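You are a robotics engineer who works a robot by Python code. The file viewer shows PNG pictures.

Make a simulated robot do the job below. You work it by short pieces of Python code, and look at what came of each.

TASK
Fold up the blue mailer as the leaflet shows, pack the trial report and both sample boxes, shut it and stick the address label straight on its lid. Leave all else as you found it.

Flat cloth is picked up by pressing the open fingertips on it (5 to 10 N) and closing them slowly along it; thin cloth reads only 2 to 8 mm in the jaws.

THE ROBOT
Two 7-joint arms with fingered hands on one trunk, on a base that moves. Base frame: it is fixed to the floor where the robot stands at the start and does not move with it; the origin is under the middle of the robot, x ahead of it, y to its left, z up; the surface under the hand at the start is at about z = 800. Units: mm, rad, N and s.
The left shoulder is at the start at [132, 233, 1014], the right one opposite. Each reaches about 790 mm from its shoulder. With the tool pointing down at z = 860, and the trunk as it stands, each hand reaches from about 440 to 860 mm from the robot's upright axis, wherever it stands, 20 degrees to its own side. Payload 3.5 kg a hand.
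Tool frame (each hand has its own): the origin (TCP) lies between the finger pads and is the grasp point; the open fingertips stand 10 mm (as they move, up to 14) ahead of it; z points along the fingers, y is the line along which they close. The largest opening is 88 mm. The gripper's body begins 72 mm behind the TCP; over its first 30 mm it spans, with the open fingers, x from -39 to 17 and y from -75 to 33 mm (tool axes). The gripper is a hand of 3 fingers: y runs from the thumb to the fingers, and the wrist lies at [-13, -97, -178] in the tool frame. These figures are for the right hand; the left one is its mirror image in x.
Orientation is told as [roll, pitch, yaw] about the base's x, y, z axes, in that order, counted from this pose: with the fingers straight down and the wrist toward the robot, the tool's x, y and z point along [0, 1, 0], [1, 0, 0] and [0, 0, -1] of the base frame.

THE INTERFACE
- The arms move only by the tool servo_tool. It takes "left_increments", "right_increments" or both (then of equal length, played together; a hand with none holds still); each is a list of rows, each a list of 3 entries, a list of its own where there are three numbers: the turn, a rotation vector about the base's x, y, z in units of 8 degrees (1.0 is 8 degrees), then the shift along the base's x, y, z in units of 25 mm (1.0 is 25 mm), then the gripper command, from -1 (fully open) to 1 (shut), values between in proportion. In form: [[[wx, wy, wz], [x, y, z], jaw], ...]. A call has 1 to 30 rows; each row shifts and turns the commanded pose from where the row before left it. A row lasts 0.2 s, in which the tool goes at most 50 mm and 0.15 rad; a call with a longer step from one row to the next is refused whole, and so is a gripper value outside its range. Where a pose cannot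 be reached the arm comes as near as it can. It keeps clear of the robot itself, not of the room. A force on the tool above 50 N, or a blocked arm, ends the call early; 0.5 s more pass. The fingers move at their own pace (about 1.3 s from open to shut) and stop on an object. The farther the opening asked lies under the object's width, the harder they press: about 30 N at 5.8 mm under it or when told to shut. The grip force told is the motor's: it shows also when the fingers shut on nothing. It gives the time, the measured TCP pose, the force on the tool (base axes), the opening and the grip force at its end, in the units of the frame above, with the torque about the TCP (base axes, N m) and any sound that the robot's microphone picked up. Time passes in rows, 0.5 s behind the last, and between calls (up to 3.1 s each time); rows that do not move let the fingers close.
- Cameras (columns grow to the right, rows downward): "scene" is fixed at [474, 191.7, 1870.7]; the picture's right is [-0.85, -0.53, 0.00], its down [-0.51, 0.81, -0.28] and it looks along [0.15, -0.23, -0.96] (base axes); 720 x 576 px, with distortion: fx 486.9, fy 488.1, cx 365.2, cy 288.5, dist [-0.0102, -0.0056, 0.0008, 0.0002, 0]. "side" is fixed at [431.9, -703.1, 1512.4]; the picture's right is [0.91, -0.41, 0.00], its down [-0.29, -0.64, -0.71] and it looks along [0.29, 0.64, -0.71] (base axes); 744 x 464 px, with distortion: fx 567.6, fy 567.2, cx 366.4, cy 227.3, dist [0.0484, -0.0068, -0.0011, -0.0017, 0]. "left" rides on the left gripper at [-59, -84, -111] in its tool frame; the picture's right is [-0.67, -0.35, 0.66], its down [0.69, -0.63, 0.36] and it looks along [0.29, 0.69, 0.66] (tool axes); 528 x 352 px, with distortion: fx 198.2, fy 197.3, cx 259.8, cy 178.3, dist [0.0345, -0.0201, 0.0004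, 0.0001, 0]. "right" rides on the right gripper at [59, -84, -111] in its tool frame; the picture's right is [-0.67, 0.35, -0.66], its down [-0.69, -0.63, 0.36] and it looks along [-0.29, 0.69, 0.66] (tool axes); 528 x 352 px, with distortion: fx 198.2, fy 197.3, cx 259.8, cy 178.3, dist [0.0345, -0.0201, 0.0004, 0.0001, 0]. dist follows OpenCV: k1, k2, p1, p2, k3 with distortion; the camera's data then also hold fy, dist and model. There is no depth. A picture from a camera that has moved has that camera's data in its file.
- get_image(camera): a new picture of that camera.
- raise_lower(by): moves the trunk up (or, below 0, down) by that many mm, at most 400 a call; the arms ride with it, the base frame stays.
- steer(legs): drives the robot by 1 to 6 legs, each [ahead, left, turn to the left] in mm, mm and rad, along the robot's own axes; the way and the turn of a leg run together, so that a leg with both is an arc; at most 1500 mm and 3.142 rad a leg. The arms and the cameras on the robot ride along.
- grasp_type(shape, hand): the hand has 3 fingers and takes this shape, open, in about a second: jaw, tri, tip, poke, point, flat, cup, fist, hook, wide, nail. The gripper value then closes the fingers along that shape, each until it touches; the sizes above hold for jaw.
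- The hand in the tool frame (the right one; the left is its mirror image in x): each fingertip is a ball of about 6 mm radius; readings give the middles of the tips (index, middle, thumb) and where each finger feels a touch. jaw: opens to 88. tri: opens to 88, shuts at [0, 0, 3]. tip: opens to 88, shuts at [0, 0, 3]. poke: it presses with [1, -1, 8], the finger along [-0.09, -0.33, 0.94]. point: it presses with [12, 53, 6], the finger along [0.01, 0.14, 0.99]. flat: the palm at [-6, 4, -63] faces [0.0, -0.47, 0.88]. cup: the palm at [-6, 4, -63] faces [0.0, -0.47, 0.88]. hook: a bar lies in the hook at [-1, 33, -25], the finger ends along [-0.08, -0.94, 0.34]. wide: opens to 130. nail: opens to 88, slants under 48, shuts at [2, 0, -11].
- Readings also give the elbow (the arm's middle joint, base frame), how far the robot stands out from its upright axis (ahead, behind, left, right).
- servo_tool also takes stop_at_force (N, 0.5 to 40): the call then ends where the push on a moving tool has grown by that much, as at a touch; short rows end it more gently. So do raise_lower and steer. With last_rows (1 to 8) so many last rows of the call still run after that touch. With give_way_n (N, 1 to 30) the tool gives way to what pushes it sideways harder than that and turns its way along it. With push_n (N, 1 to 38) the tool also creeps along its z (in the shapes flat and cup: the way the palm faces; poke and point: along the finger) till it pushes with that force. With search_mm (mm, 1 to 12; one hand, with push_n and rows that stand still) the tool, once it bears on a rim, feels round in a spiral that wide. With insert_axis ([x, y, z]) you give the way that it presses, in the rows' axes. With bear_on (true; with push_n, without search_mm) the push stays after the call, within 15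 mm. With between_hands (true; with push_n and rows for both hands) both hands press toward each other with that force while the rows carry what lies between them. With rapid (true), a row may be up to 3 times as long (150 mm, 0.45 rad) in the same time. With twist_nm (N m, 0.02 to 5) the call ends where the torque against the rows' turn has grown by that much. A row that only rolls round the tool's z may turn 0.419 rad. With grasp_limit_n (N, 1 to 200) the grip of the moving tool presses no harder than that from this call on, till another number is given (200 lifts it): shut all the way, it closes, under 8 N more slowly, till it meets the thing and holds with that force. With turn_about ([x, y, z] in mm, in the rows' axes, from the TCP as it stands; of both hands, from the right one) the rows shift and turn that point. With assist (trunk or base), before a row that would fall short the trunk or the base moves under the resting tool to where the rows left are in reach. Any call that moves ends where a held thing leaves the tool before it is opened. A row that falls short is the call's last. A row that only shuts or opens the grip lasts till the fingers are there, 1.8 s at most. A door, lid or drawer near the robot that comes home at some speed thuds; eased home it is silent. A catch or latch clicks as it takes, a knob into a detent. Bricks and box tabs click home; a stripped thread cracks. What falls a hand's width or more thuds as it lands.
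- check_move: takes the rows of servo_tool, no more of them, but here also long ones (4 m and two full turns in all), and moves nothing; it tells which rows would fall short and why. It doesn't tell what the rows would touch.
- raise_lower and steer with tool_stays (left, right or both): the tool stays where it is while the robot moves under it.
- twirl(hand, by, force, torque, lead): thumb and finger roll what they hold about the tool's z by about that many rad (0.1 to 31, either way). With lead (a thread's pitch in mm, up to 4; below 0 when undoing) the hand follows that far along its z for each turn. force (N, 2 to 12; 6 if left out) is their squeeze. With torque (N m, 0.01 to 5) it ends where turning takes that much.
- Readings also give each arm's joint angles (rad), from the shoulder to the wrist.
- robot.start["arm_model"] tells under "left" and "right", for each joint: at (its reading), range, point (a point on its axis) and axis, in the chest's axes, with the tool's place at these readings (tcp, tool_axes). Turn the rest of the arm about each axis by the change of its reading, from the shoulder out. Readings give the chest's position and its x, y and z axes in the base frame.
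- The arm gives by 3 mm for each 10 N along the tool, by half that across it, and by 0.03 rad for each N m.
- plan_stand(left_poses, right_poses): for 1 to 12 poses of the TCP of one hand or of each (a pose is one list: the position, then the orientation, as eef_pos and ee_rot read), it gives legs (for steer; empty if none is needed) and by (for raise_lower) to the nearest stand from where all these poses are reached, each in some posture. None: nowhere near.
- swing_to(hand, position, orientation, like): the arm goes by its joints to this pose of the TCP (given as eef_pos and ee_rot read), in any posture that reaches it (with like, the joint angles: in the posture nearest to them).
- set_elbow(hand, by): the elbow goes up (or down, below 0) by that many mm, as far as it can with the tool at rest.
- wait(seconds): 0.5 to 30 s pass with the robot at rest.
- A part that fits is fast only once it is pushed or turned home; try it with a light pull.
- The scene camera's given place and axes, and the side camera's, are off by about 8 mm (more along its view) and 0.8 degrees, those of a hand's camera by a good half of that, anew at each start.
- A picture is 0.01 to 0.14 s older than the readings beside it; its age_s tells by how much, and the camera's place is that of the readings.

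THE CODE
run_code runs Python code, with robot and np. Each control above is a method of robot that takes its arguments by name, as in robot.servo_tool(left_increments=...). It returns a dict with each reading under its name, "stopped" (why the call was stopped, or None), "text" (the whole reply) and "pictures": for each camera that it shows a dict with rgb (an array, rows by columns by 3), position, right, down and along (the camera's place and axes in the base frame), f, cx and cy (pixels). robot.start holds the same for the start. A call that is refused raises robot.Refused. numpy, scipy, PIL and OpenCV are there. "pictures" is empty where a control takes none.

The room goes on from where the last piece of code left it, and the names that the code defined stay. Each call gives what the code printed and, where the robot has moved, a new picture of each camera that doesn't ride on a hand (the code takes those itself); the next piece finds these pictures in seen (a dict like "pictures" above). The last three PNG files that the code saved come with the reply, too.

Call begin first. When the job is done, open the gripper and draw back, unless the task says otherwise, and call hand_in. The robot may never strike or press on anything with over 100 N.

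Request:
begin()

```text
The code runs in /workdir/runs/start0.
clock: 0.0
left_eef_pos: [564.0, 89.0, 1020.1]
left_ee_rot: [0.002, 0.0, 0.0]
left_force: [0.1, -0.9, 0.4]
left_moment: [0.0, -0.03, 0.0]
left_grip_width: 87.8
left_finger_force: 0.0
left_shape: jaw
left_fingertips: [[-4.6, 48.7, 1.1], [9.5, 51.1, 3.6], [-0.2, -50.2, 1.5]]
left_joint angles: [1.873, 0.892, -0.784, 1.838, 2.077, -2.388, 2.094]
left_elbow: [406.8, 347.4, 1065.0]
right_eef_pos: [443.6, -350.8, 988.1]
right_ee_rot: [0.001, 0.0, 0.0]
right_force: [-0.5, 0.3, -1.1]
right_moment: [0.04, -0.01, 0.0]
right_grip_width: 87.6
right_finger_force: 0.1
right_shape: jaw
right_fingertips: [[4.8, 49.0, 1.8], [-8.5, 50.7, 2.6], [0.5, -50.3, 0.7]]
right_joint angles: [1.037, 2.424, -0.508, 2.265, 2.234, -0.963, 0.84]
right_elbow: [70.8, -462.1, 1200.4]
trunk travel left (down, up): [-100.0, 355.0]
robot x, y, heading: [-0.4, 1.6, 0.001]
stands out: [628.0, 241.0, 417.0, 538.0]
chest position: [71.8, -1.2, 1009.0]
chest axes: [[0.9449, 0.0003, -0.3273], [0.0, 1.0, 0.0008], [0.3273, -0.0008, 0.9449]]
at 0 s; pictures: scene, side
```

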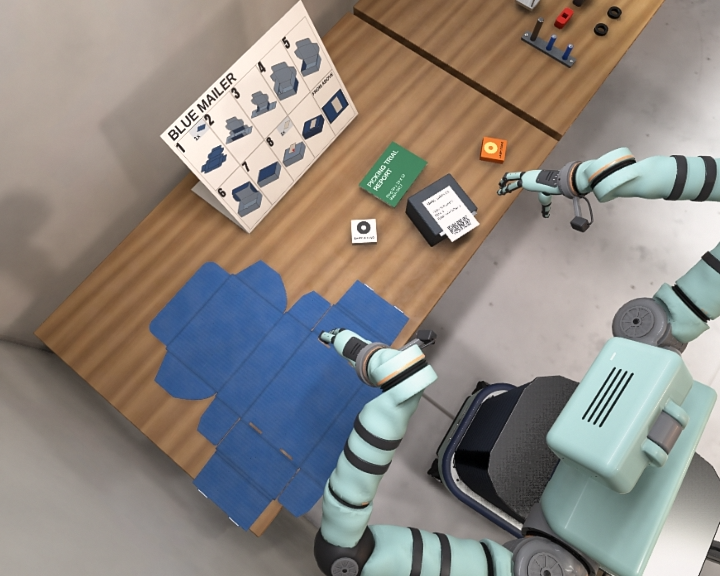

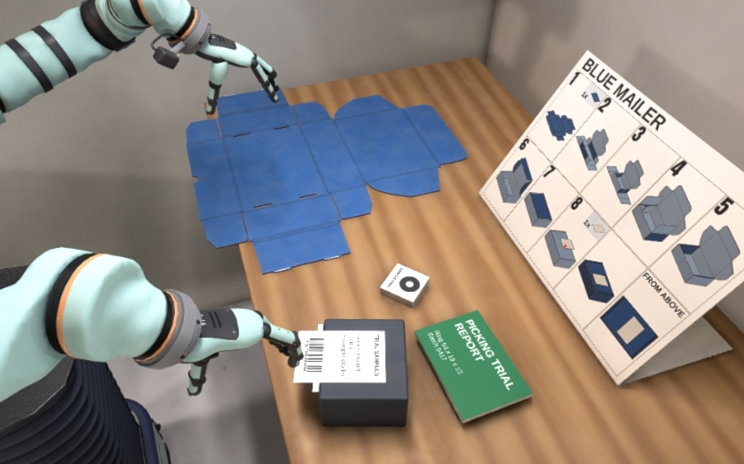

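```python
import numpy as np, cv2
from PIL import Image
print(robot.start.keys())
P=robot.start['pictures']
for k,v in P.items():
    print(k,{a:(b if a!='rgb' else b.shape) for a,b in v.items()})
def save(img,name,s=1):
    im=Image.fromarray(img)
    if s!=1: im=im.resize((int(im.width*s),int(im.height*s)),Image.LANCZOS)
    im.save(name)
save(P['side']['rgb'][30:400,470:744],'leaf_side.png',4)
save(P['scene']['rgb'][0:240,150:370],'leaf_scene.png',5)
r=robot.get_image(camera='left'); print(r.keys()); print(r['text'])
l=r['pictures']['left']['rgb']
r2=robot.get_image(camera='right'); rr=r2['pictures']['right']['rgb']
save(np.vstack([l,rr]),'hands.png',2)
print(robot.start['arm_model'])
```

```text
dict_keys(['stopped', 'text', 'clock', 'left_eef_pos', 'left_ee_rot', 'left_force', 'left_moment', 'left_grip_width', 'left_finger_force', 'left_shape', 'left_fingertips', 'left_joint angles', 'left_elbow', 'right_eef_pos', 'right_ee_rot', 'right_force', 'right_moment', 'right_grip_width', 'right_finger_force', 'right_shape', 'right_fingertips', 'right_joint angles', 'right_elbow', 'trunk travel left (down, up)', 'robot x, y, heading', 'stands out', 'chest position', 'chest axes', 'pictures', 'arm_model'])
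scene {'position': array([ 474. ,  191.7, 1870.7]), 'right': array([-0.8464, -0.5325,  0.    ]), 'down': array([-0.5118,  0.8135, -0.2764]), 'along': array([ 0.1472, -0.2339, -0.9611]), 'f': 486.9, 'cx': 365.2, 'cy': 288.5, 'fy': 488.1, 'dist': array([-0.0102, -0.0056,  0.0008,  0.0002,  0.    ]), 'model': 'radial', 'age_s': 0.09, 'rgb': (576, 720, 3)}
right {'position': array([ 359.9, -292.7, 1099.6]), 'right': array([ 0.3505, -0.6705,  0.6539]), 'down': array([-0.6295, -0.6855, -0.3656]), 'along': array([ 0.6935, -0.2835, -0.6624]), 'f': 198.2, 'cx': 259.8, 'cy': 178.3, 'fy': 197.3, 'dist': array([ 0.0345, -0.0201,  0.0004,  0.0001,  0.    ]), 'model': 'radial', 'age_s': 0.077, 'rgb': (352, 528, 3)}
left {'position': array([ 478.5,   30.8, 1132.3]), 'right': array([-0.3478, -0.6704, -0.6554]), 'down': array([-0.6299,  0.6849, -0.3662]), 'along': array([ 0.6944,  0.2855, -0.6605]), 'f': 198.2, 'cx': 259.8, 'cy': 178.3, 'fy': 197.3, 'dist': array([ 0.0345, -0.0201,  0.0004,  0.0001,  0.    ]), 'model': 'radial', 'age_s': 0.096, 'rgb': (352, 528, 3)}
side {'position': array([ 431.9, -703.1, 1512.4]), 'right': array([ 0.9117, -0.4109,  0.    ]), 'down': array([-0.2907, -0.6449, -0.7068]), 'along': array([ 0.2904,  0.6444, -0.7074]), 'f': 567.6, 'cx': 366.4, 'cy': 227.3, 'fy': 567.2, 'dist': array([ 0.0484, -0.0068, -0.0011, -0.0017,  0.    ]), 'model': 'radial', 'age_s': 0.079, 'rgb': (464, 744, 3)}
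dict_keys(['stopped', 'text', 'taken', 'pictures'])
taken
{'left': {'at': [1.87274, 0.89256, -0.78365, 1.83766, 2.07677, -2.38831, 2.09387], 'range': [[-1.15192, 2.96706], [-0.40143, 2.56563], [-2.56563, 2.56563], [0.03491, 2.51327], [-2.86234, 2.86234], [-2.86234, 2.86234], [-3.00197, 3.00197]], 'point': [[35.8, 173.8, 0.1], [54.7, 233.6, 24.8], [126.1, 275.2, 61.3], [297.5, 349.4, 163.2], [316.0, 275.1, 221.0], [306.1, 102.7, 310.2], [351.8, 102.6, 279.7]], 'axis': [[0.0009, -0.9556, -0.2948], [-0.3011, -0.2814, 0.9111], [-0.7905, -0.4607, -0.4035], [0.5903, -0.3977, -0.7024], [0.0512, 0.8869, -0.4591], [-0.8323, 0.4324, -0.3468], [-0.8319, 0.0007, 0.555]], 'slides': [False, False, False, False, False, False, False], 'tcp': [456.3, 89.8, 174.4], 'tool_axes': [[0.0003, 1.0, -0.0009], [0.9439, 0.0, 0.3304], [0.3304, -0.0009, -0.9439]]}, 'right': {'at': [1.03638, 2.42391, -0.50789, 2.26614, 2.23437, -0.96342, 0.84038], 'range': [[-1.15192, 2.96706], [-0.40143, 2.56563], [-2.56563, 2.56563], [0.03491, 2.51327], [-2.86234, 2.86234], [-2.86234, 2.86234], [-3.00197, 3.00197]], 'point': [[35.7, -172.2, 0.4], [52.8, -236.7, 9.8], [11.7, -302.9, 55.5], [-61.0, -459.9, 179.3], [26.5, -440.7, 213.8], [202.3, -361.9, 239.7], [248.0, -361.9, 209.2]], 'axis': [[-0.0014, -0.9551, 0.2963], [-0.5062, -0.2548, -0.8239], [-0.4543, -0.7333, 0.5059], [-0.3944, 0.6747, 0.6239], [0.9044, 0.4053, 0.1334], [0.7738, -0.5779, 0.2592], [0.8318, -0.0006, -0.555]], 'slides': [False, False, False, False, False, False, False], 'tcp': [352.5, -349.3, 103.9], 'tool_axes': [[0.0004, 1.0, -0.0005], [0.9439, -0.0002, 0.3303], [0.3303, -0.0006, -0.9439]]}}
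at 0 s; pictures: leaf_side.png, leaf_scene.png, hands.png
```

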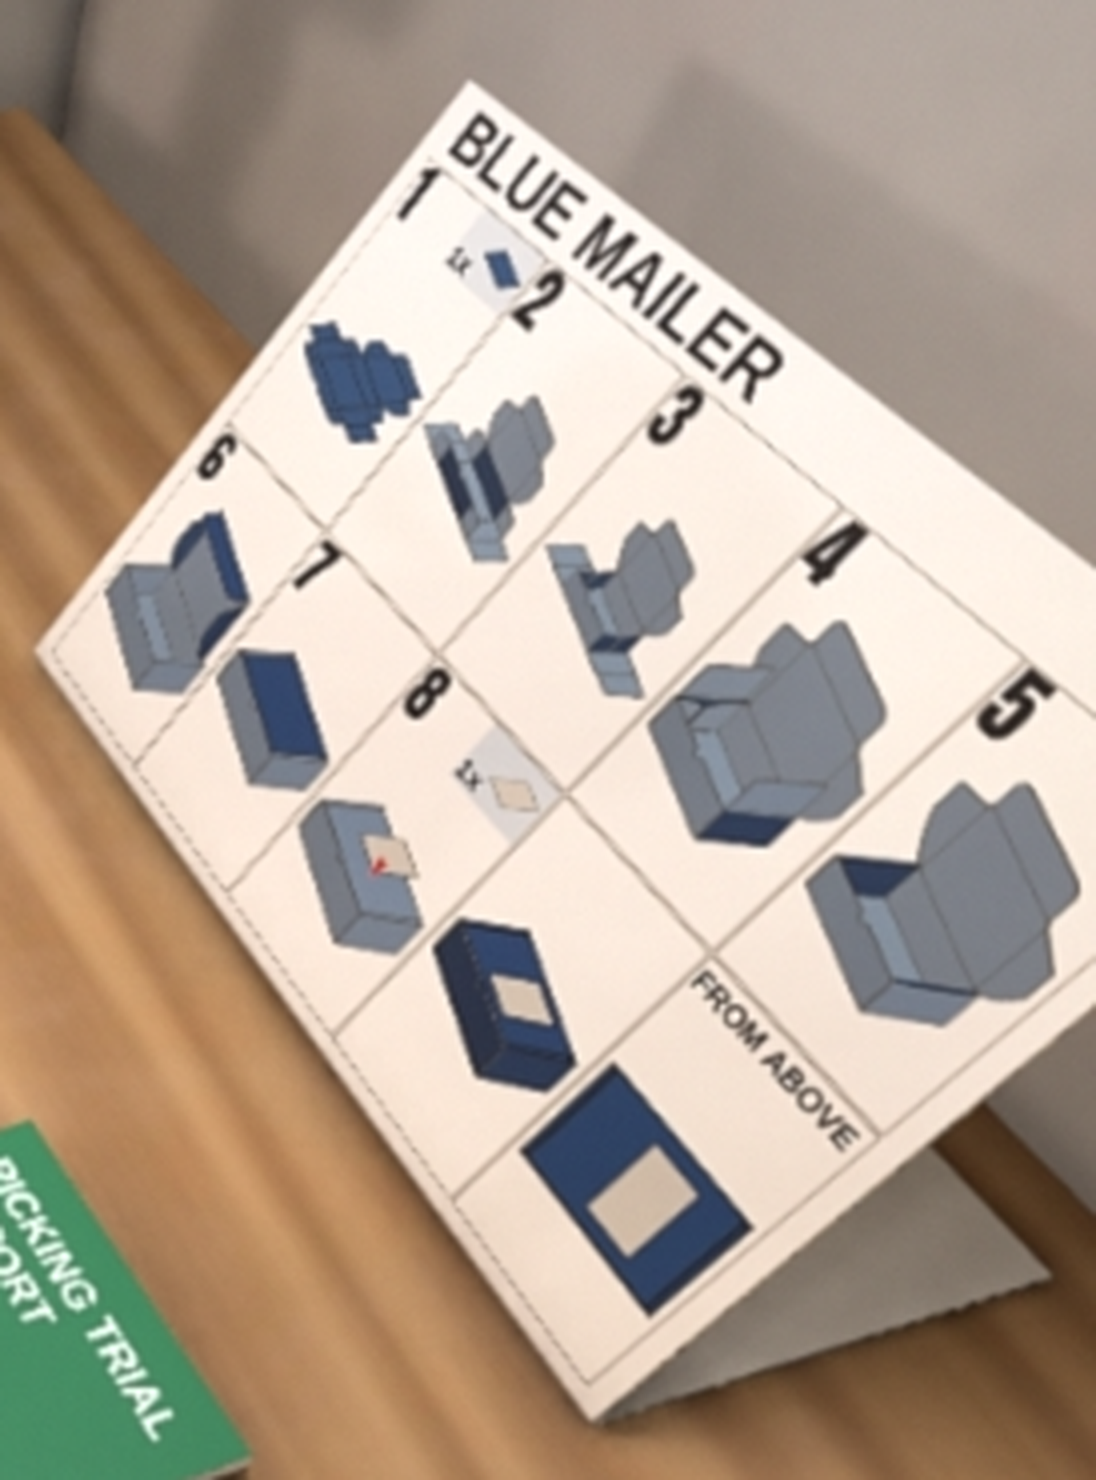

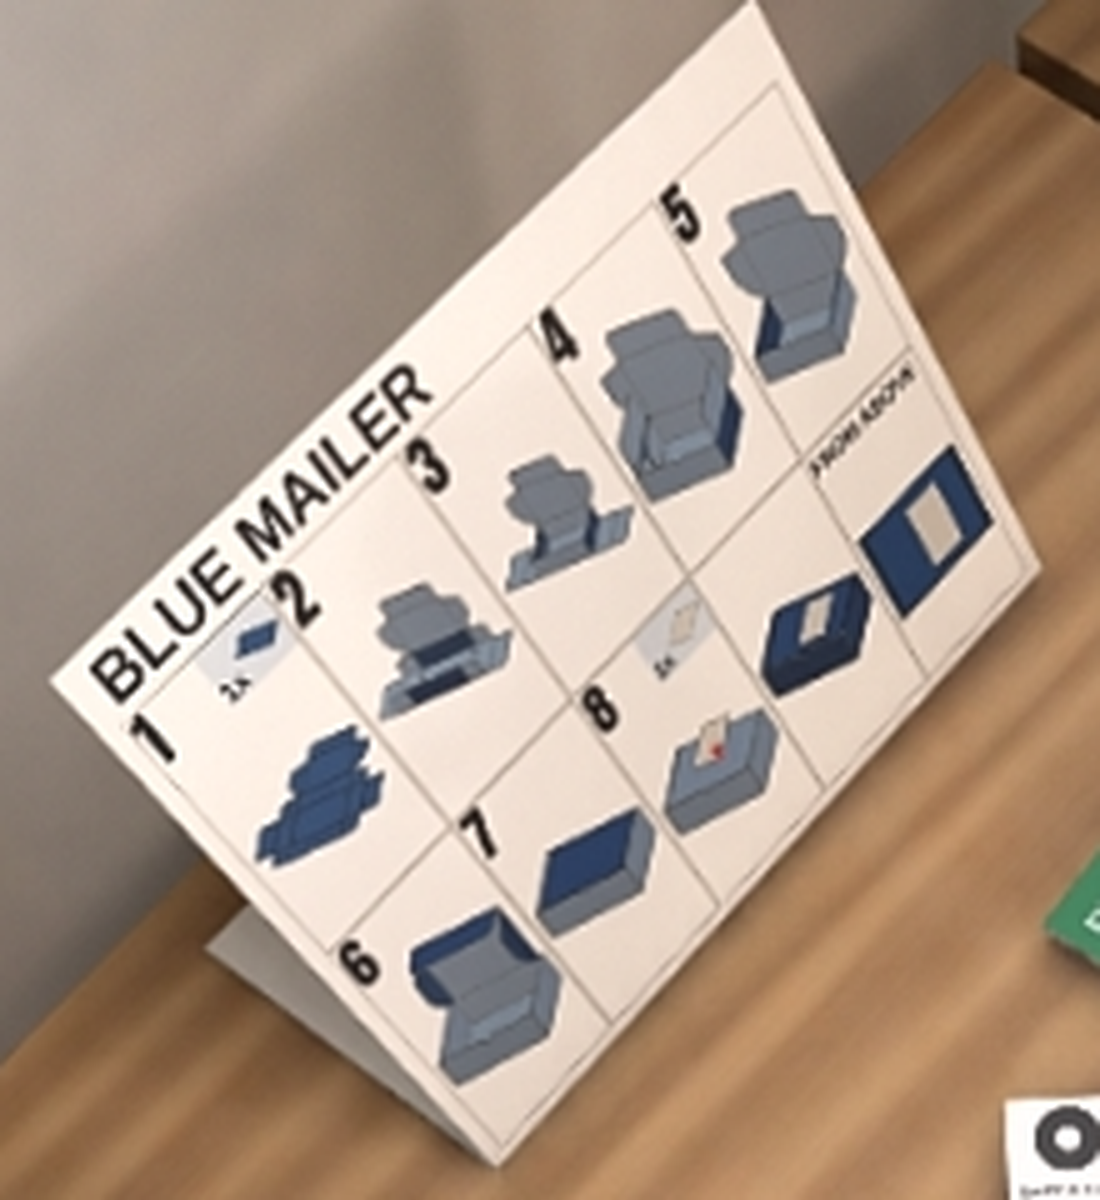

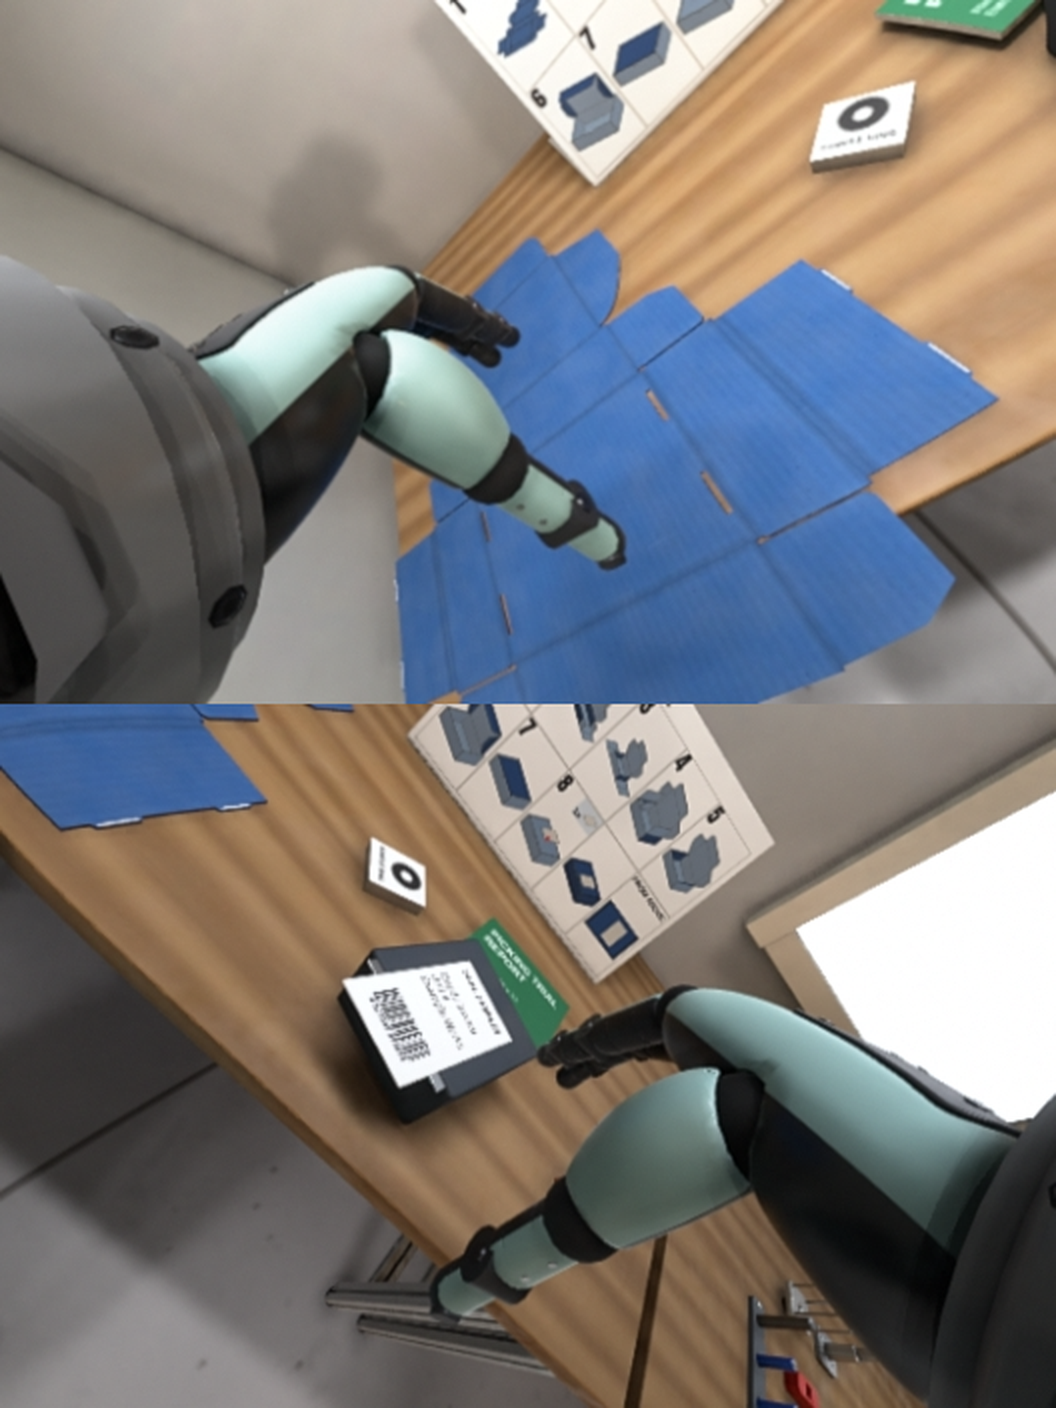

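```python
from scipy.spatial.transform import Rotation as Rot
def camR(c): return np.array([c['right'],c['down'],c['along']],float)
def K(c): return np.array([[c['f'],0,c['cx']],[0,c.get('fy',c['f']),c['cy']],[0,0,1.]])
def proj(c,pts):
    pts=np.asarray(pts,float).reshape(-1,3)
    q=(pts-c['position'])@camR(c).T
    z=np.where(q[:,2]>1e-3,q[:,2],1e-3)
    x=q[:,0]/z;y=q[:,1]/z
    k1,k2,p1,p2,k3=c['dist']; r2=np.minimum(x*x+y*y,4.0)
    d=1+k1*r2+k2*r2*r2+k3*r2**3
    xd=x*d+2*p1*x*y+p2*(r2+2*x*x); yd=y*d+p1*(r2+2*y*y)+2*p2*x*y
    return np.stack([xd*c['f']+c['cx'],yd*c.get('fy',c['f'])+c['cy']],1)
def ray(c,uv):
    u=cv2.undistortPoints(np.array(uv,float).reshape(-1,1,2),K(c),np.array(c['dist'],float)).reshape(-1,2)
    d=np.c_[u,np.ones(len(u))]@camR(c)
    return d/np.linalg.norm(d,axis=1)[:,None]
def onz(c,uv,z=800):
    d=ray(c,uv); t=(z-c['position'][2])/d[:,2]
    return c['position']+d*t[:,None]
def tri(obs):
    A=np.zeros((3,3));b=np.zeros(3)
    for c,uv in obs:
        d=ray(c,uv)[0]; M=np.eye(3)-np.outer(d,d); A+=M;b+=M@c['position']
    p=np.linalg.solve(A,b)
    return p,[np.linalg.norm(np.cross(p-c['position'],ray(c,uv)[0])) for c,uv in obs]
def topview(c,z=800,xr=(380,1050),yr=(-450,550),s=1.4,grid=50):
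    # image: up = +x, left = +y
    W=int((yr[1]-yr[0])*s);H=int((xr[1]-xr[0])*s)
    jj,ii=np.meshgrid(np.arange(W),np.arange(H))
    X=xr[1]-ii/s;Y=yr[1]-jj/s
    uv=proj(c,np.stack([X,Y,np.full_like(X,z)],-1)).reshape(H,W,2).astype(np.float32)
    im=cv2.remap(c['rgb'],uv[...,0],uv[...,1],cv2.INTER_CUBIC).copy()
    if grid:
        for x in range(int(np.ceil(xr[0]/grid))*grid,int(xr[1])+1,grid):
            i=int(round((xr[1]-x)*s)); cv2.putText(im,str(x),(2,i-2),0,0.45,(255,255,0),1)
            for y in range(int(np.ceil(yr[0]/grid))*grid,int(yr[1])+1,grid):
                j=int(round((yr[1]-y)*s)); cv2.drawMarker(im,(j,i),(255,255,0),cv2.MARKER_CROSS,6,1)
        for y in range(int(np.ceil(yr[0]/grid))*grid,int(yr[1])+1,grid):
            j=int(round((yr[1]-y)*s)); cv2.putText(im,str(y),(j+2,12),0,0.45,(255,255,0),1)
    return im
save(topview(P['scene']),'top_scene.png')
save(topview(P['side']),'top_side.png')
save(topview(P['left'],xr=(400,950),yr=(-100,550),s=2),'top_left.png')
```

```text
at 0 s; pictures: top_scene.png, top_side.png, top_left.png
```

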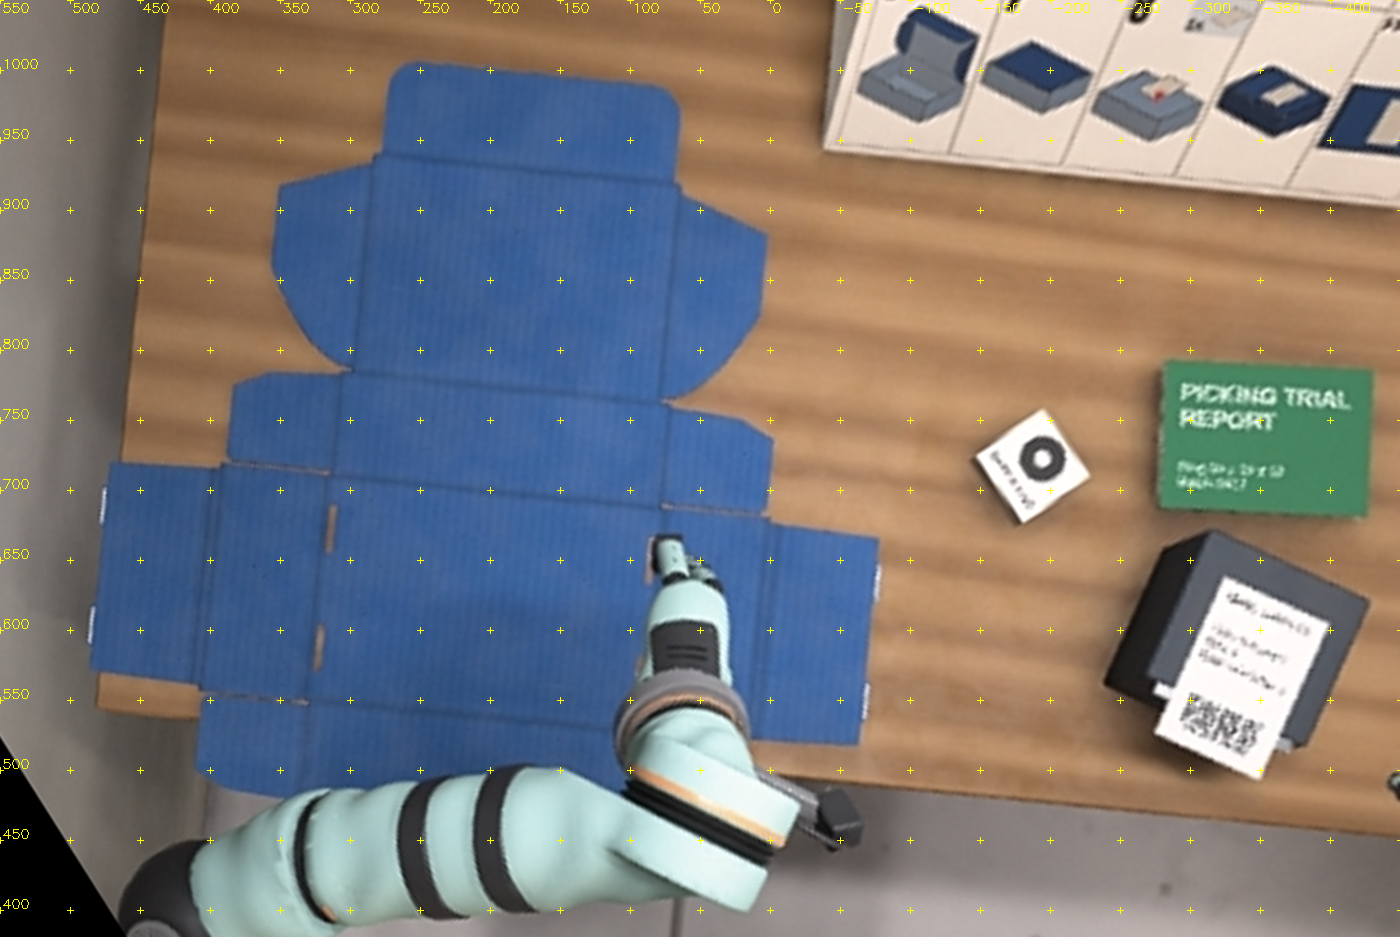

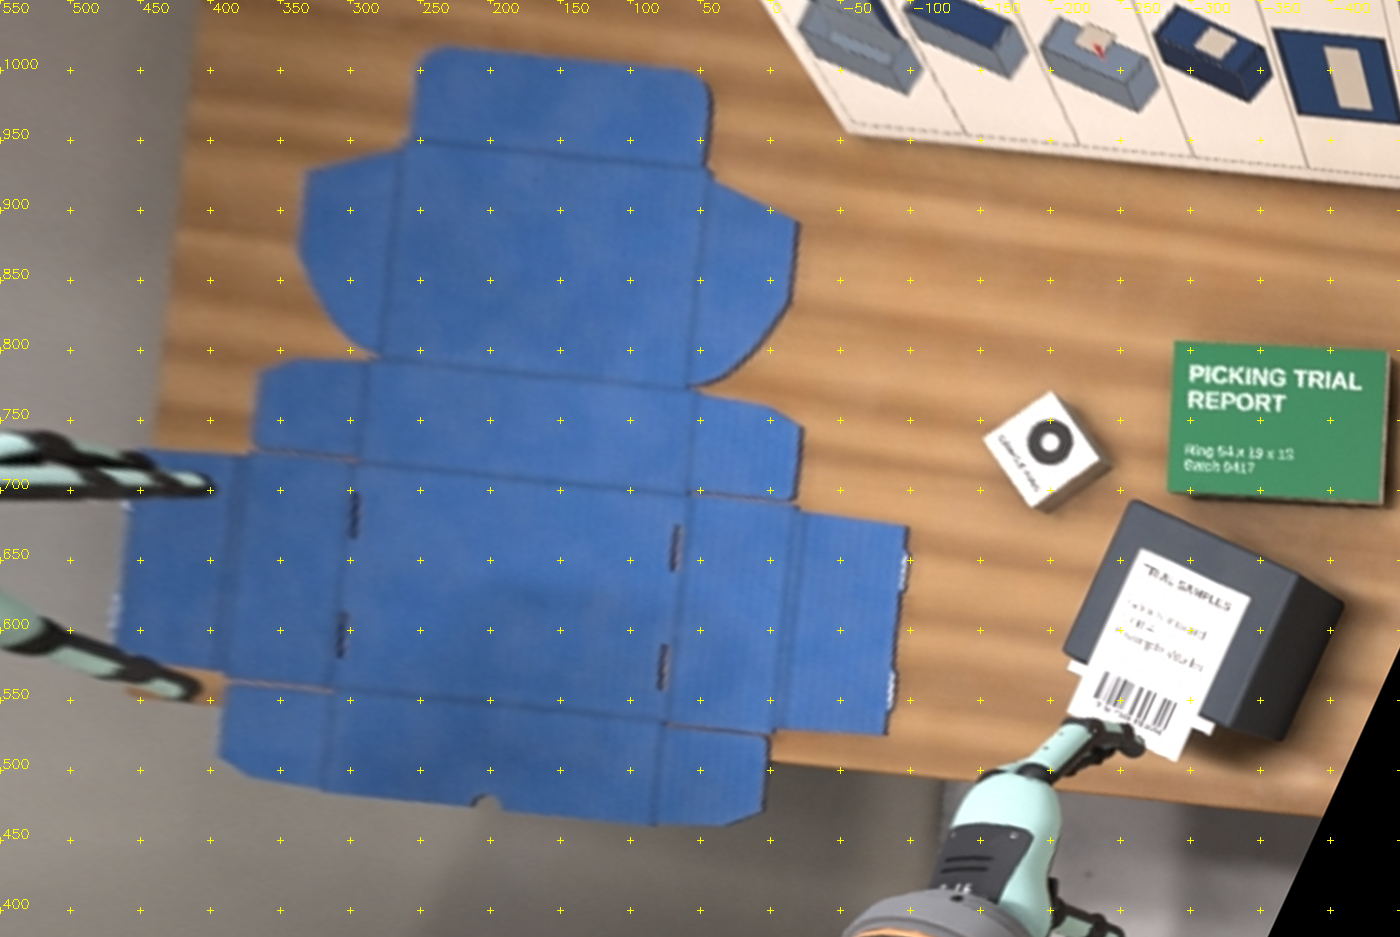

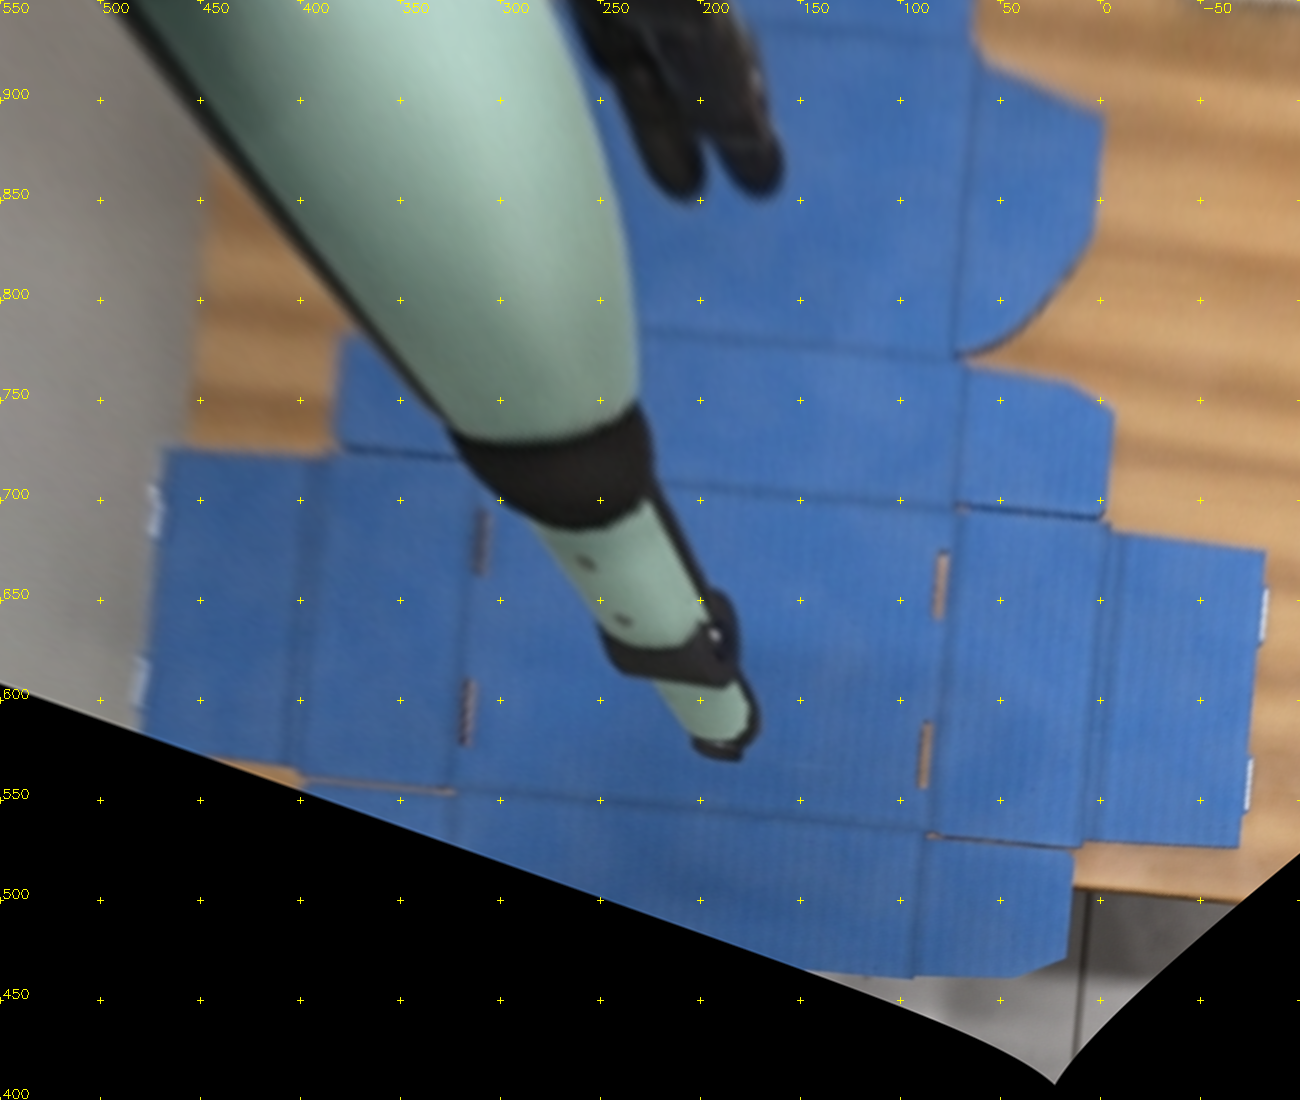

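```python
import time
def rect(img,quad,W,H):
    M=cv2.getPerspectiveTransform(np.float32(quad),np.float32([[0,0],[W,0],[W,H],[0,H]]))
    return cv2.warpPerspective(img,M,(W,H),flags=cv2.INTER_CUBIC)
sc=P['scene']['rgb']; sd=P['side']['rgb']
save(rect(sc,[(160,135.5),(300.5,0),(358,113.5),(249.5,233)],1500,950),'leaf_r.png')
save(sc,'scene2.png',2); save(sd,'side2.png',2)
```

```text
at 0 s; pictures: leaf_r.png, scene2.png, side2.png
```

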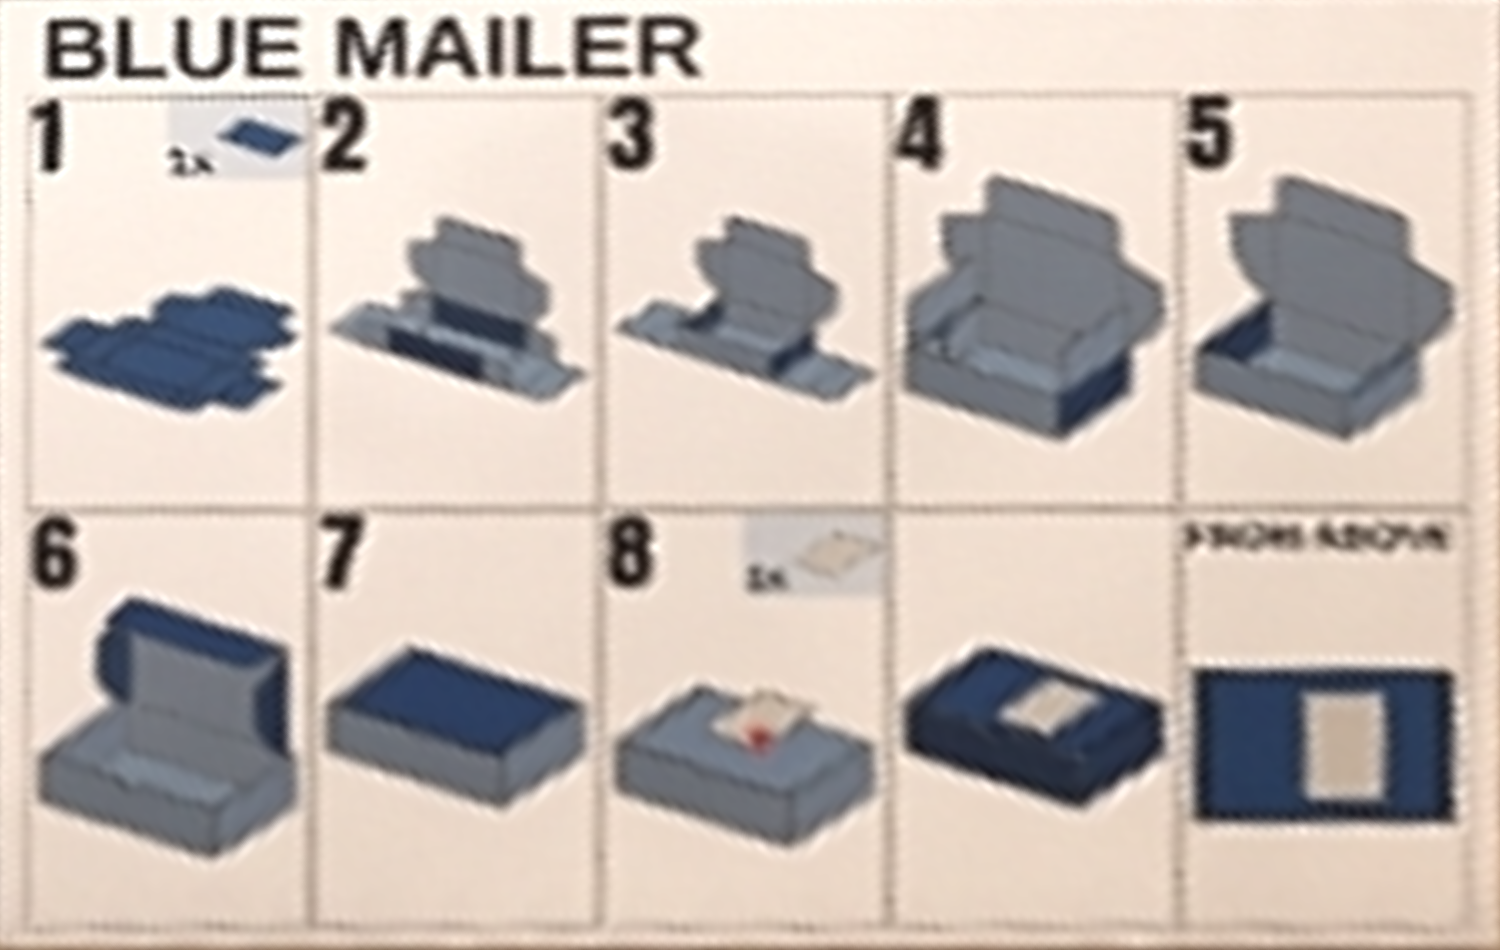

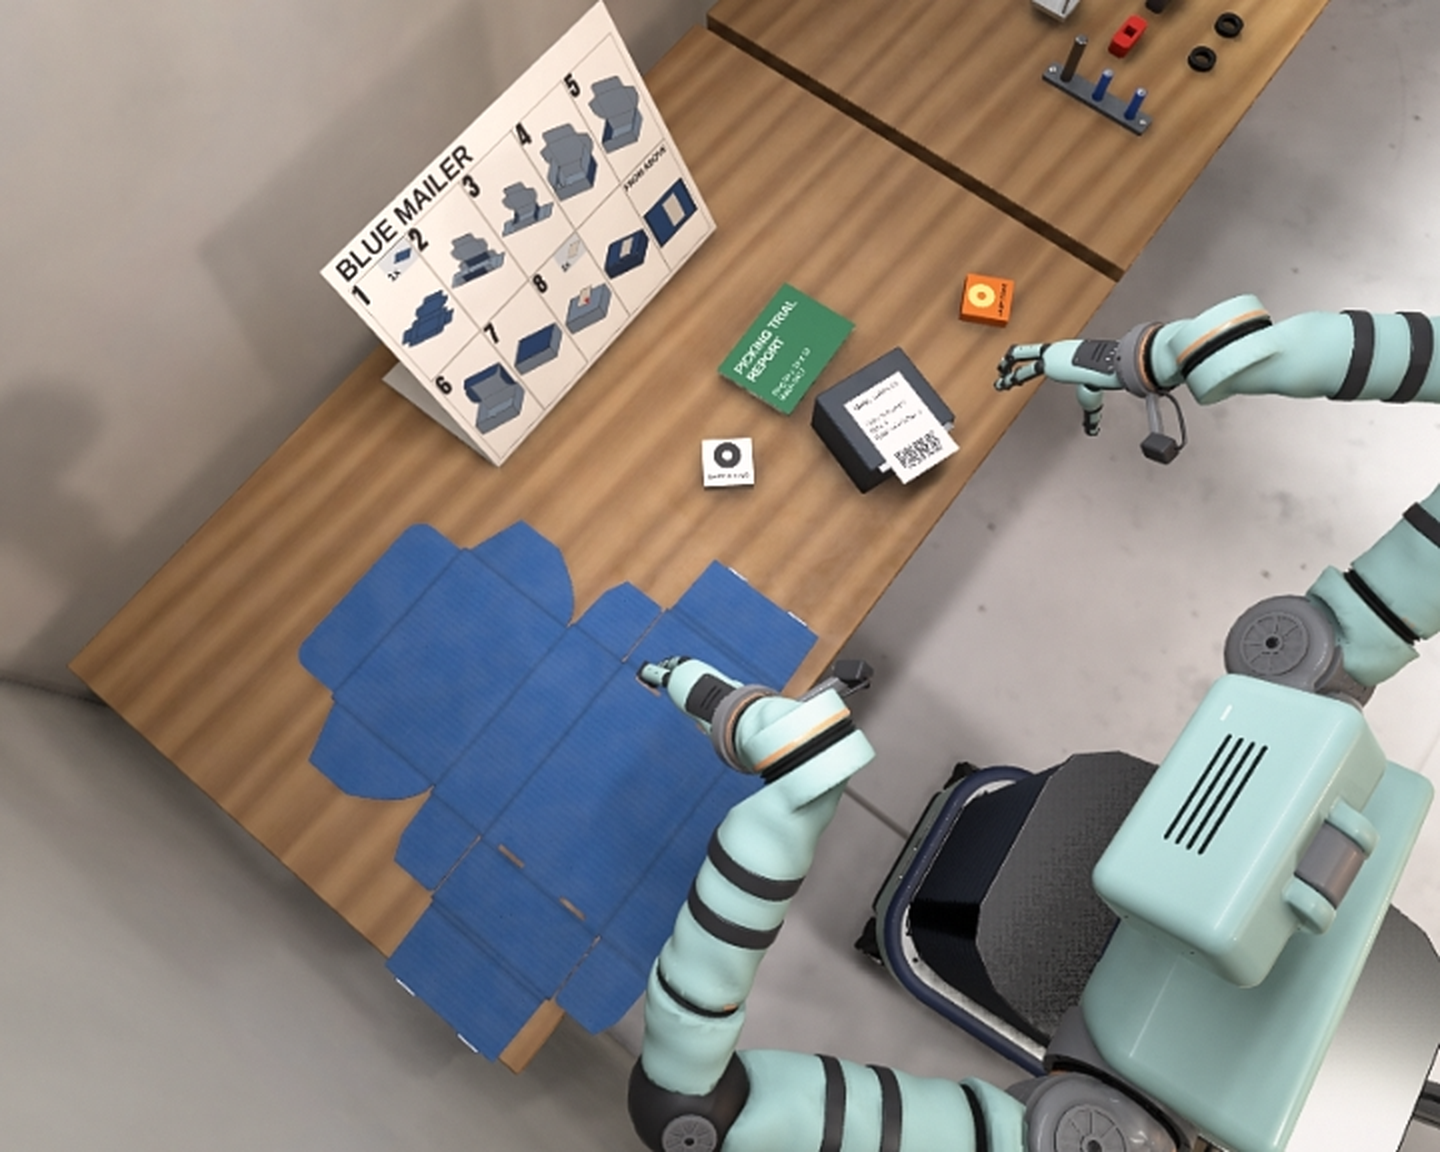

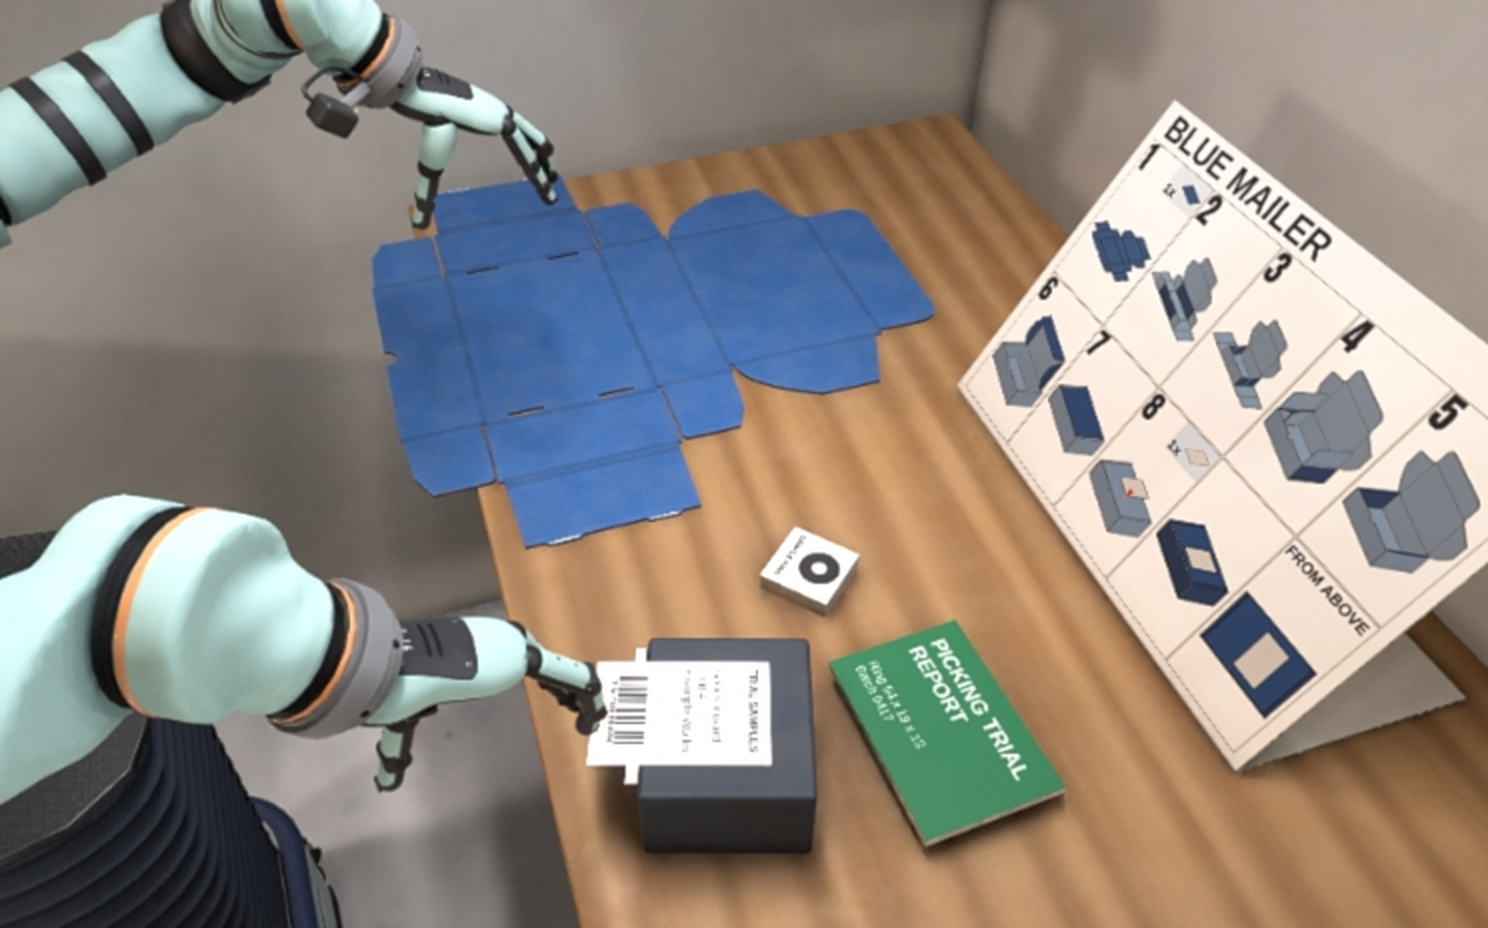

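```python
S,D=P['scene'],P['side']
# room corner (vertical line)
d1=ray(S,[(20/2,682/2),(100/2,703/2)]); d2=ray(D,[(990/2,5/2),(972/2,110/2)])
for a in d1:
  for b in d2:
    t=np.linalg.solve(np.array([a[:2],-b[:2]]).T,(D['position']-S['position'])[:2]); print('corner',(S['position']+t[0]*a).round(),(D['position']+t[1]*b).round())
print('floor line',onz(D,[(410/2,620/2),(500/2,602/2)],0).round())
print('table', onz(S,np.array([(68,665),(517,1073),(1120,282),(700,27)])/2).round())
print('table side', onz(D,np.array([(953,114),(410,208)])/2).round())
print('orange',onz(S,np.array([(968,274),(1015,279),(1008,321),(961,315)])/2,820).round())
print('leaf top',tri([(S,(160,135.5)),(D,(587.5,50))]),tri([(S,(249.5,233)),(D,(479,193))]))
R0=np.array([[0,1,0],[1,0,0],[0,0,-1.]]).T
def Rrpy(rpy): return Rot.from_euler('xyz',rpy).as_matrix()@R0
def rpyR(R): return Rot.from_matrix(R@R0.T).as_euler('xyz')
AM=robot.start['arm_model']
ST={'r':robot.start}
def pose(h,r=None):
    r=r or ST['r']; return np.array(r[h+'_eef_pos'],float),Rrpy(r[h+'_ee_rot'])
def chest(r=None):
    r=r or ST['r']; return np.array(r['chest position'],float),np.array(r['chest axes'],float).T
def fk(h,q,ch=None,full=False):
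    m=AM[h]; cp,cR=ch or chest()
    R=cR.copy();t=cp.copy(); pts=[];axs=[]
    for i in range(7):
        a=np.array(m['axis'][i]);a=a/np.linalg.norm(a);p=np.array(m['point'][i])
        pts.append(R@p+t);axs.append(R@a)
        Ri=Rot.from_rotvec(a*(q[i]-m['at'][i])).as_matrix()
        t=t+R@(p-Ri@p);R=R@Ri
    p=R@np.array(m['tcp'])+t; Rt=R@np.array(m['tool_axes']).T
    return (p,Rt,np.array(pts),np.array(axs)) if full else (p,Rt)
for h in('left','right'):
    p,R,pts,ax=fk(h,robot.start[h+'_joint angles'],full=True); print(h,p.round(1),pose(h)[0],R.round(2),pts.round(),robot.start[h+'_elbow'])
```

```text
corner [1332.  487.  680.] [1332.  487.  877.]
corner [1331.  486.  682.] [1331.  486.  732.]
corner [1334.  488.  515.] [1334.  488.  876.]
corner [1332.  488.  517.] [1332.  488.  731.]
floor line [[414. 542.   0.]
 [558. 517.   0.]]
table [[1213.  413.  800.]
 [ 545.  481.  800.]
 [ 429. -656.  800.]
 [1091. -710.  800.]]
table side [[1225.  384.  800.]
 [ 555.  451.  800.]]
orange [[ 594. -549.  820.]
 [ 541. -574.  820.]
 [ 521. -518.  820.]
 [ 574. -494.  820.]]
leaf top (array([1109.36838442,  -60.87010497, 1050.56011982]), [np.float64(8.323937776882953), np.float64(8.323937776882754)]) (array([958.0891427 , -44.5685492 , 783.69473716]), [np.float64(7.910200494892708), np.float64(7.910200494892963)])
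left [ 559.8   88.2 1024.4] [ 564.    89.  1020.1] [[ 0.  1.  0.]
 [ 1. -0. -0.]
 [-0.  0. -1.]] [[ 106.  173.  998.]
 [ 132.  232. 1015.]
 [ 211.  274. 1026.]
 [ 406.  348. 1066.]
 [ 443.  274. 1115.]
 [ 462.  101. 1202.]
 [ 496.  101. 1158.]] [406.8, 347.4, 1065.0]
right [ 439.2 -350.7  992. ] [ 443.6 -350.8  988.1] [[ 0.  1.  0.]
 [ 1. -0.  0.]
 [ 0.  0. -1.]] [[ 106. -173.  998.]
 [ 125. -238. 1001.]
 [ 101. -304. 1057.]
 [  73. -461. 1198.]
 [ 167. -442. 1202.]
 [ 341. -363. 1169.]
 [ 375. -363. 1126.]] [70.8, -462.1, 1200.4]
at 0 s; pictures: none, as the robot has not moved
```

```python
import pickle
JAW={'left':-1.0,'right':-1.0}
def wall_gap(p): return (487+0.096*(1332-p[0]))-p[1]
def rep(r,hs=('left','right'),tips=False):
    for h in hs:
        print(h[0].upper(),np.round(r[h+'_eef_pos'],1),np.degrees(r[h+'_ee_rot']).round(1),'F',np.round(r[h+'_force'],1),'w',r[h+'_grip_width'],'g',r[h+'_finger_force'],'elb',np.round(r[h+'_elbow']), ('gap %.0f'%wall_gap(r['left_elbow']) if h=='left' else ''))
        if tips: print('   tips',tipsW(h,r).round(1).tolist())
    if r.get('stopped'): print('STOPPED:',r['stopped'])
    for ln in r['text'].split('\n'):
        if any(k in ln.lower() for k in('sound','click','thud','short','touch','crack','hear')) : print('  >',ln)
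def tipsW(h,r=None):
    r=r or ST['r']; p,R=pose(h,r); return p+np.array(r[h+'_fingertips'],float)@R.T
def call(fn,**kw):
    r=getattr(robot,fn)(**kw)
    if 'left_eef_pos' in r: ST['r']=r
    return r
def rows_between(poses,jaws):
    rows=[]
    for (p0,Ra),(p1,Rb),j in zip(poses[:-1],poses[1:],jaws):
        w=Rot.from_matrix(Rb@Ra.T).as_rotvec()
        rows.append([(w/np.radians(8)).tolist(),((p1-p0)/25).tolist(),float(j)])
    return rows
def interp(a,b,n):
    w=Rot.from_matrix(b[1]@a[1].T).as_rotvec()
    return [(a[0]+(b[0]-a[0])*k/n,Rot.from_rotvec(w*k/n).as_matrix()@a[1]) for k in range(1,n+1)]
def nsteps(a,b,step,rstep):
    w=Rot.from_matrix(b[1]@a[1].T).magnitude()
    return max(1,int(np.ceil(max(np.linalg.norm(b[0]-a[0])/step,w/rstep))))
def topose(t,cur):
    p,R=t
    p=cur[0] if p is None else np.array(p,float)
    if R is None: R=cur[1]
    elif np.shape(R)==(3,): R=Rrpy(np.radians(R))
    return p,np.array(R)
def plan(L=None,Rr=None,step=25,rstep=0.1,start=None):
    W={h:w for h,w in(('left',L),('right',Rr)) if w is not None}
    W={h:(w if isinstance(w,list) else [w]) for h,w in W.items()}
    path={h:[(start or {}).get(h) or pose(h)] for h in W}
    for k in range(max(len(w) for w in W.values())):
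        tg={h:(topose(W[h][k],path[h][-1]) if k<len(W[h]) else path[h][-1]) for h in W}
        n=max(nsteps(path[h][-1],tg[h],step,rstep) for h in W)
        for h in W: path[h]+=interp(path[h][-1],tg[h],n)
    return path
def go(L=None,R=None,step=25,rstep=0.1,jl=None,jr=None,chunk=30,quiet=False,start=None,**kw):
    if jl is not None: JAW['left']=jl
    if jr is not None: JAW['right']=jr
    path=plan(L,R,step,rstep,start)
    rows={h:rows_between(p,[JAW[h]]*(len(p)-1)) for h,p in path.items()}
    n=len(next(iter(rows.values())))
    for i in range(0,n,chunk):
        r=call('servo_tool',**{h+'_increments':rows[h][i:i+chunk] for h in rows},**kw)
        if r['stopped'] or wall_gap(r['left_elbow'])<105: 
            if not r['stopped']: print('ELBOW NEAR WALL')
            break
    if not quiet: rep(r,tuple(rows))
    return r
def chk(L=None,R=None,start=None):
    path=plan(L,R,1e4,10,start)
    r=robot.check_move(**{h+'_increments':rows_between(p,[JAW[h]]*(len(p)-1)) for h,p in path.items()})
    print(r['text']); return r
def snap(cam): return robot.get_image(camera=cam)['pictures'][cam]
CAL=[]
def calshot(h):
    c=snap(h); CAL.append((h,c,pose(h))); return c
calshot('left');calshot('right')
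chk(L=[((560,150,1000),(0,20,0)),((600,150,980),(0,25,-25)),((560,230,1000),(-15,20,-30))])
r=go(L=((560,150,1000),(0,20,0))); print(r['text']); calshot('left')
```

```text
every row is in reach
left fingertips at the last pose, as now bent (base frame): [[596.0, 202.0, 985.0], [602.0, 214.0, 980.0], [518.0, 253.0, 1019.0]]
L [ 559.2  151.9 1003.4] [-0.3 20.2 -0.2] F [-0.5  0.2  0. ] w 87.8 g 0.1 elb [ 387.  380. 1072.] gap 198
clock: 1.9
left_eef_pos: [559.2, 151.9, 1003.4]
left_ee_rot: [-0.006, 0.352, -0.003]
left_force: [-0.5, 0.2, 0.0]
left_moment: [0.02, 0.04, 0.03]
left_grip_width: 87.8
left_finger_force: 0.1
left_shape: jaw
left_fingertips: [[-4.6, 48.7, 1.1], [9.5, 51.1, 3.6], [-0.2, -50.2, 1.5]]
left_joint angles: [1.866, 1.019, -0.841, 1.642, 2.41, -2.409, 1.929]
left_elbow: [387.3, 379.7, 1072.5]
right_eef_pos: [443.6, -350.9, 988.4]
right_ee_rot: [0.001, 0.002, 0.0]
right_force: [-0.2, -0.2, -1.2]
right_moment: [-0.01, 0.02, 0.0]
right_grip_width: 87.6
right_finger_force: 0.1
right_shape: jaw
right_fingertips: [[4.8, 49.0, 1.8], [-8.5, 50.7, 2.6], [0.5, -50.3, 0.7]]
right_joint angles: [1.037, 2.424, -0.508, 2.264, 2.238, -0.965, 0.838]
right_elbow: [70.8, -462.1, 1200.4]
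left joints allow a turn about the tool's z of: [1.396, -1.047]
trunk travel left (down, up): [-100.0, 355.0]
robot x, y, heading: [-0.4, 1.6, 0.001]
stands out: [631.0, 241.0, 454.0, 538.0]
chest position: [71.9, -1.0, 1009.0]
chest axes: [[0.9449, 0.0002, -0.3274], [0.0, 1.0, 0.0006], [0.3274, -0.0006, 0.9449]]
at 2 s; pictures: scene, side
```

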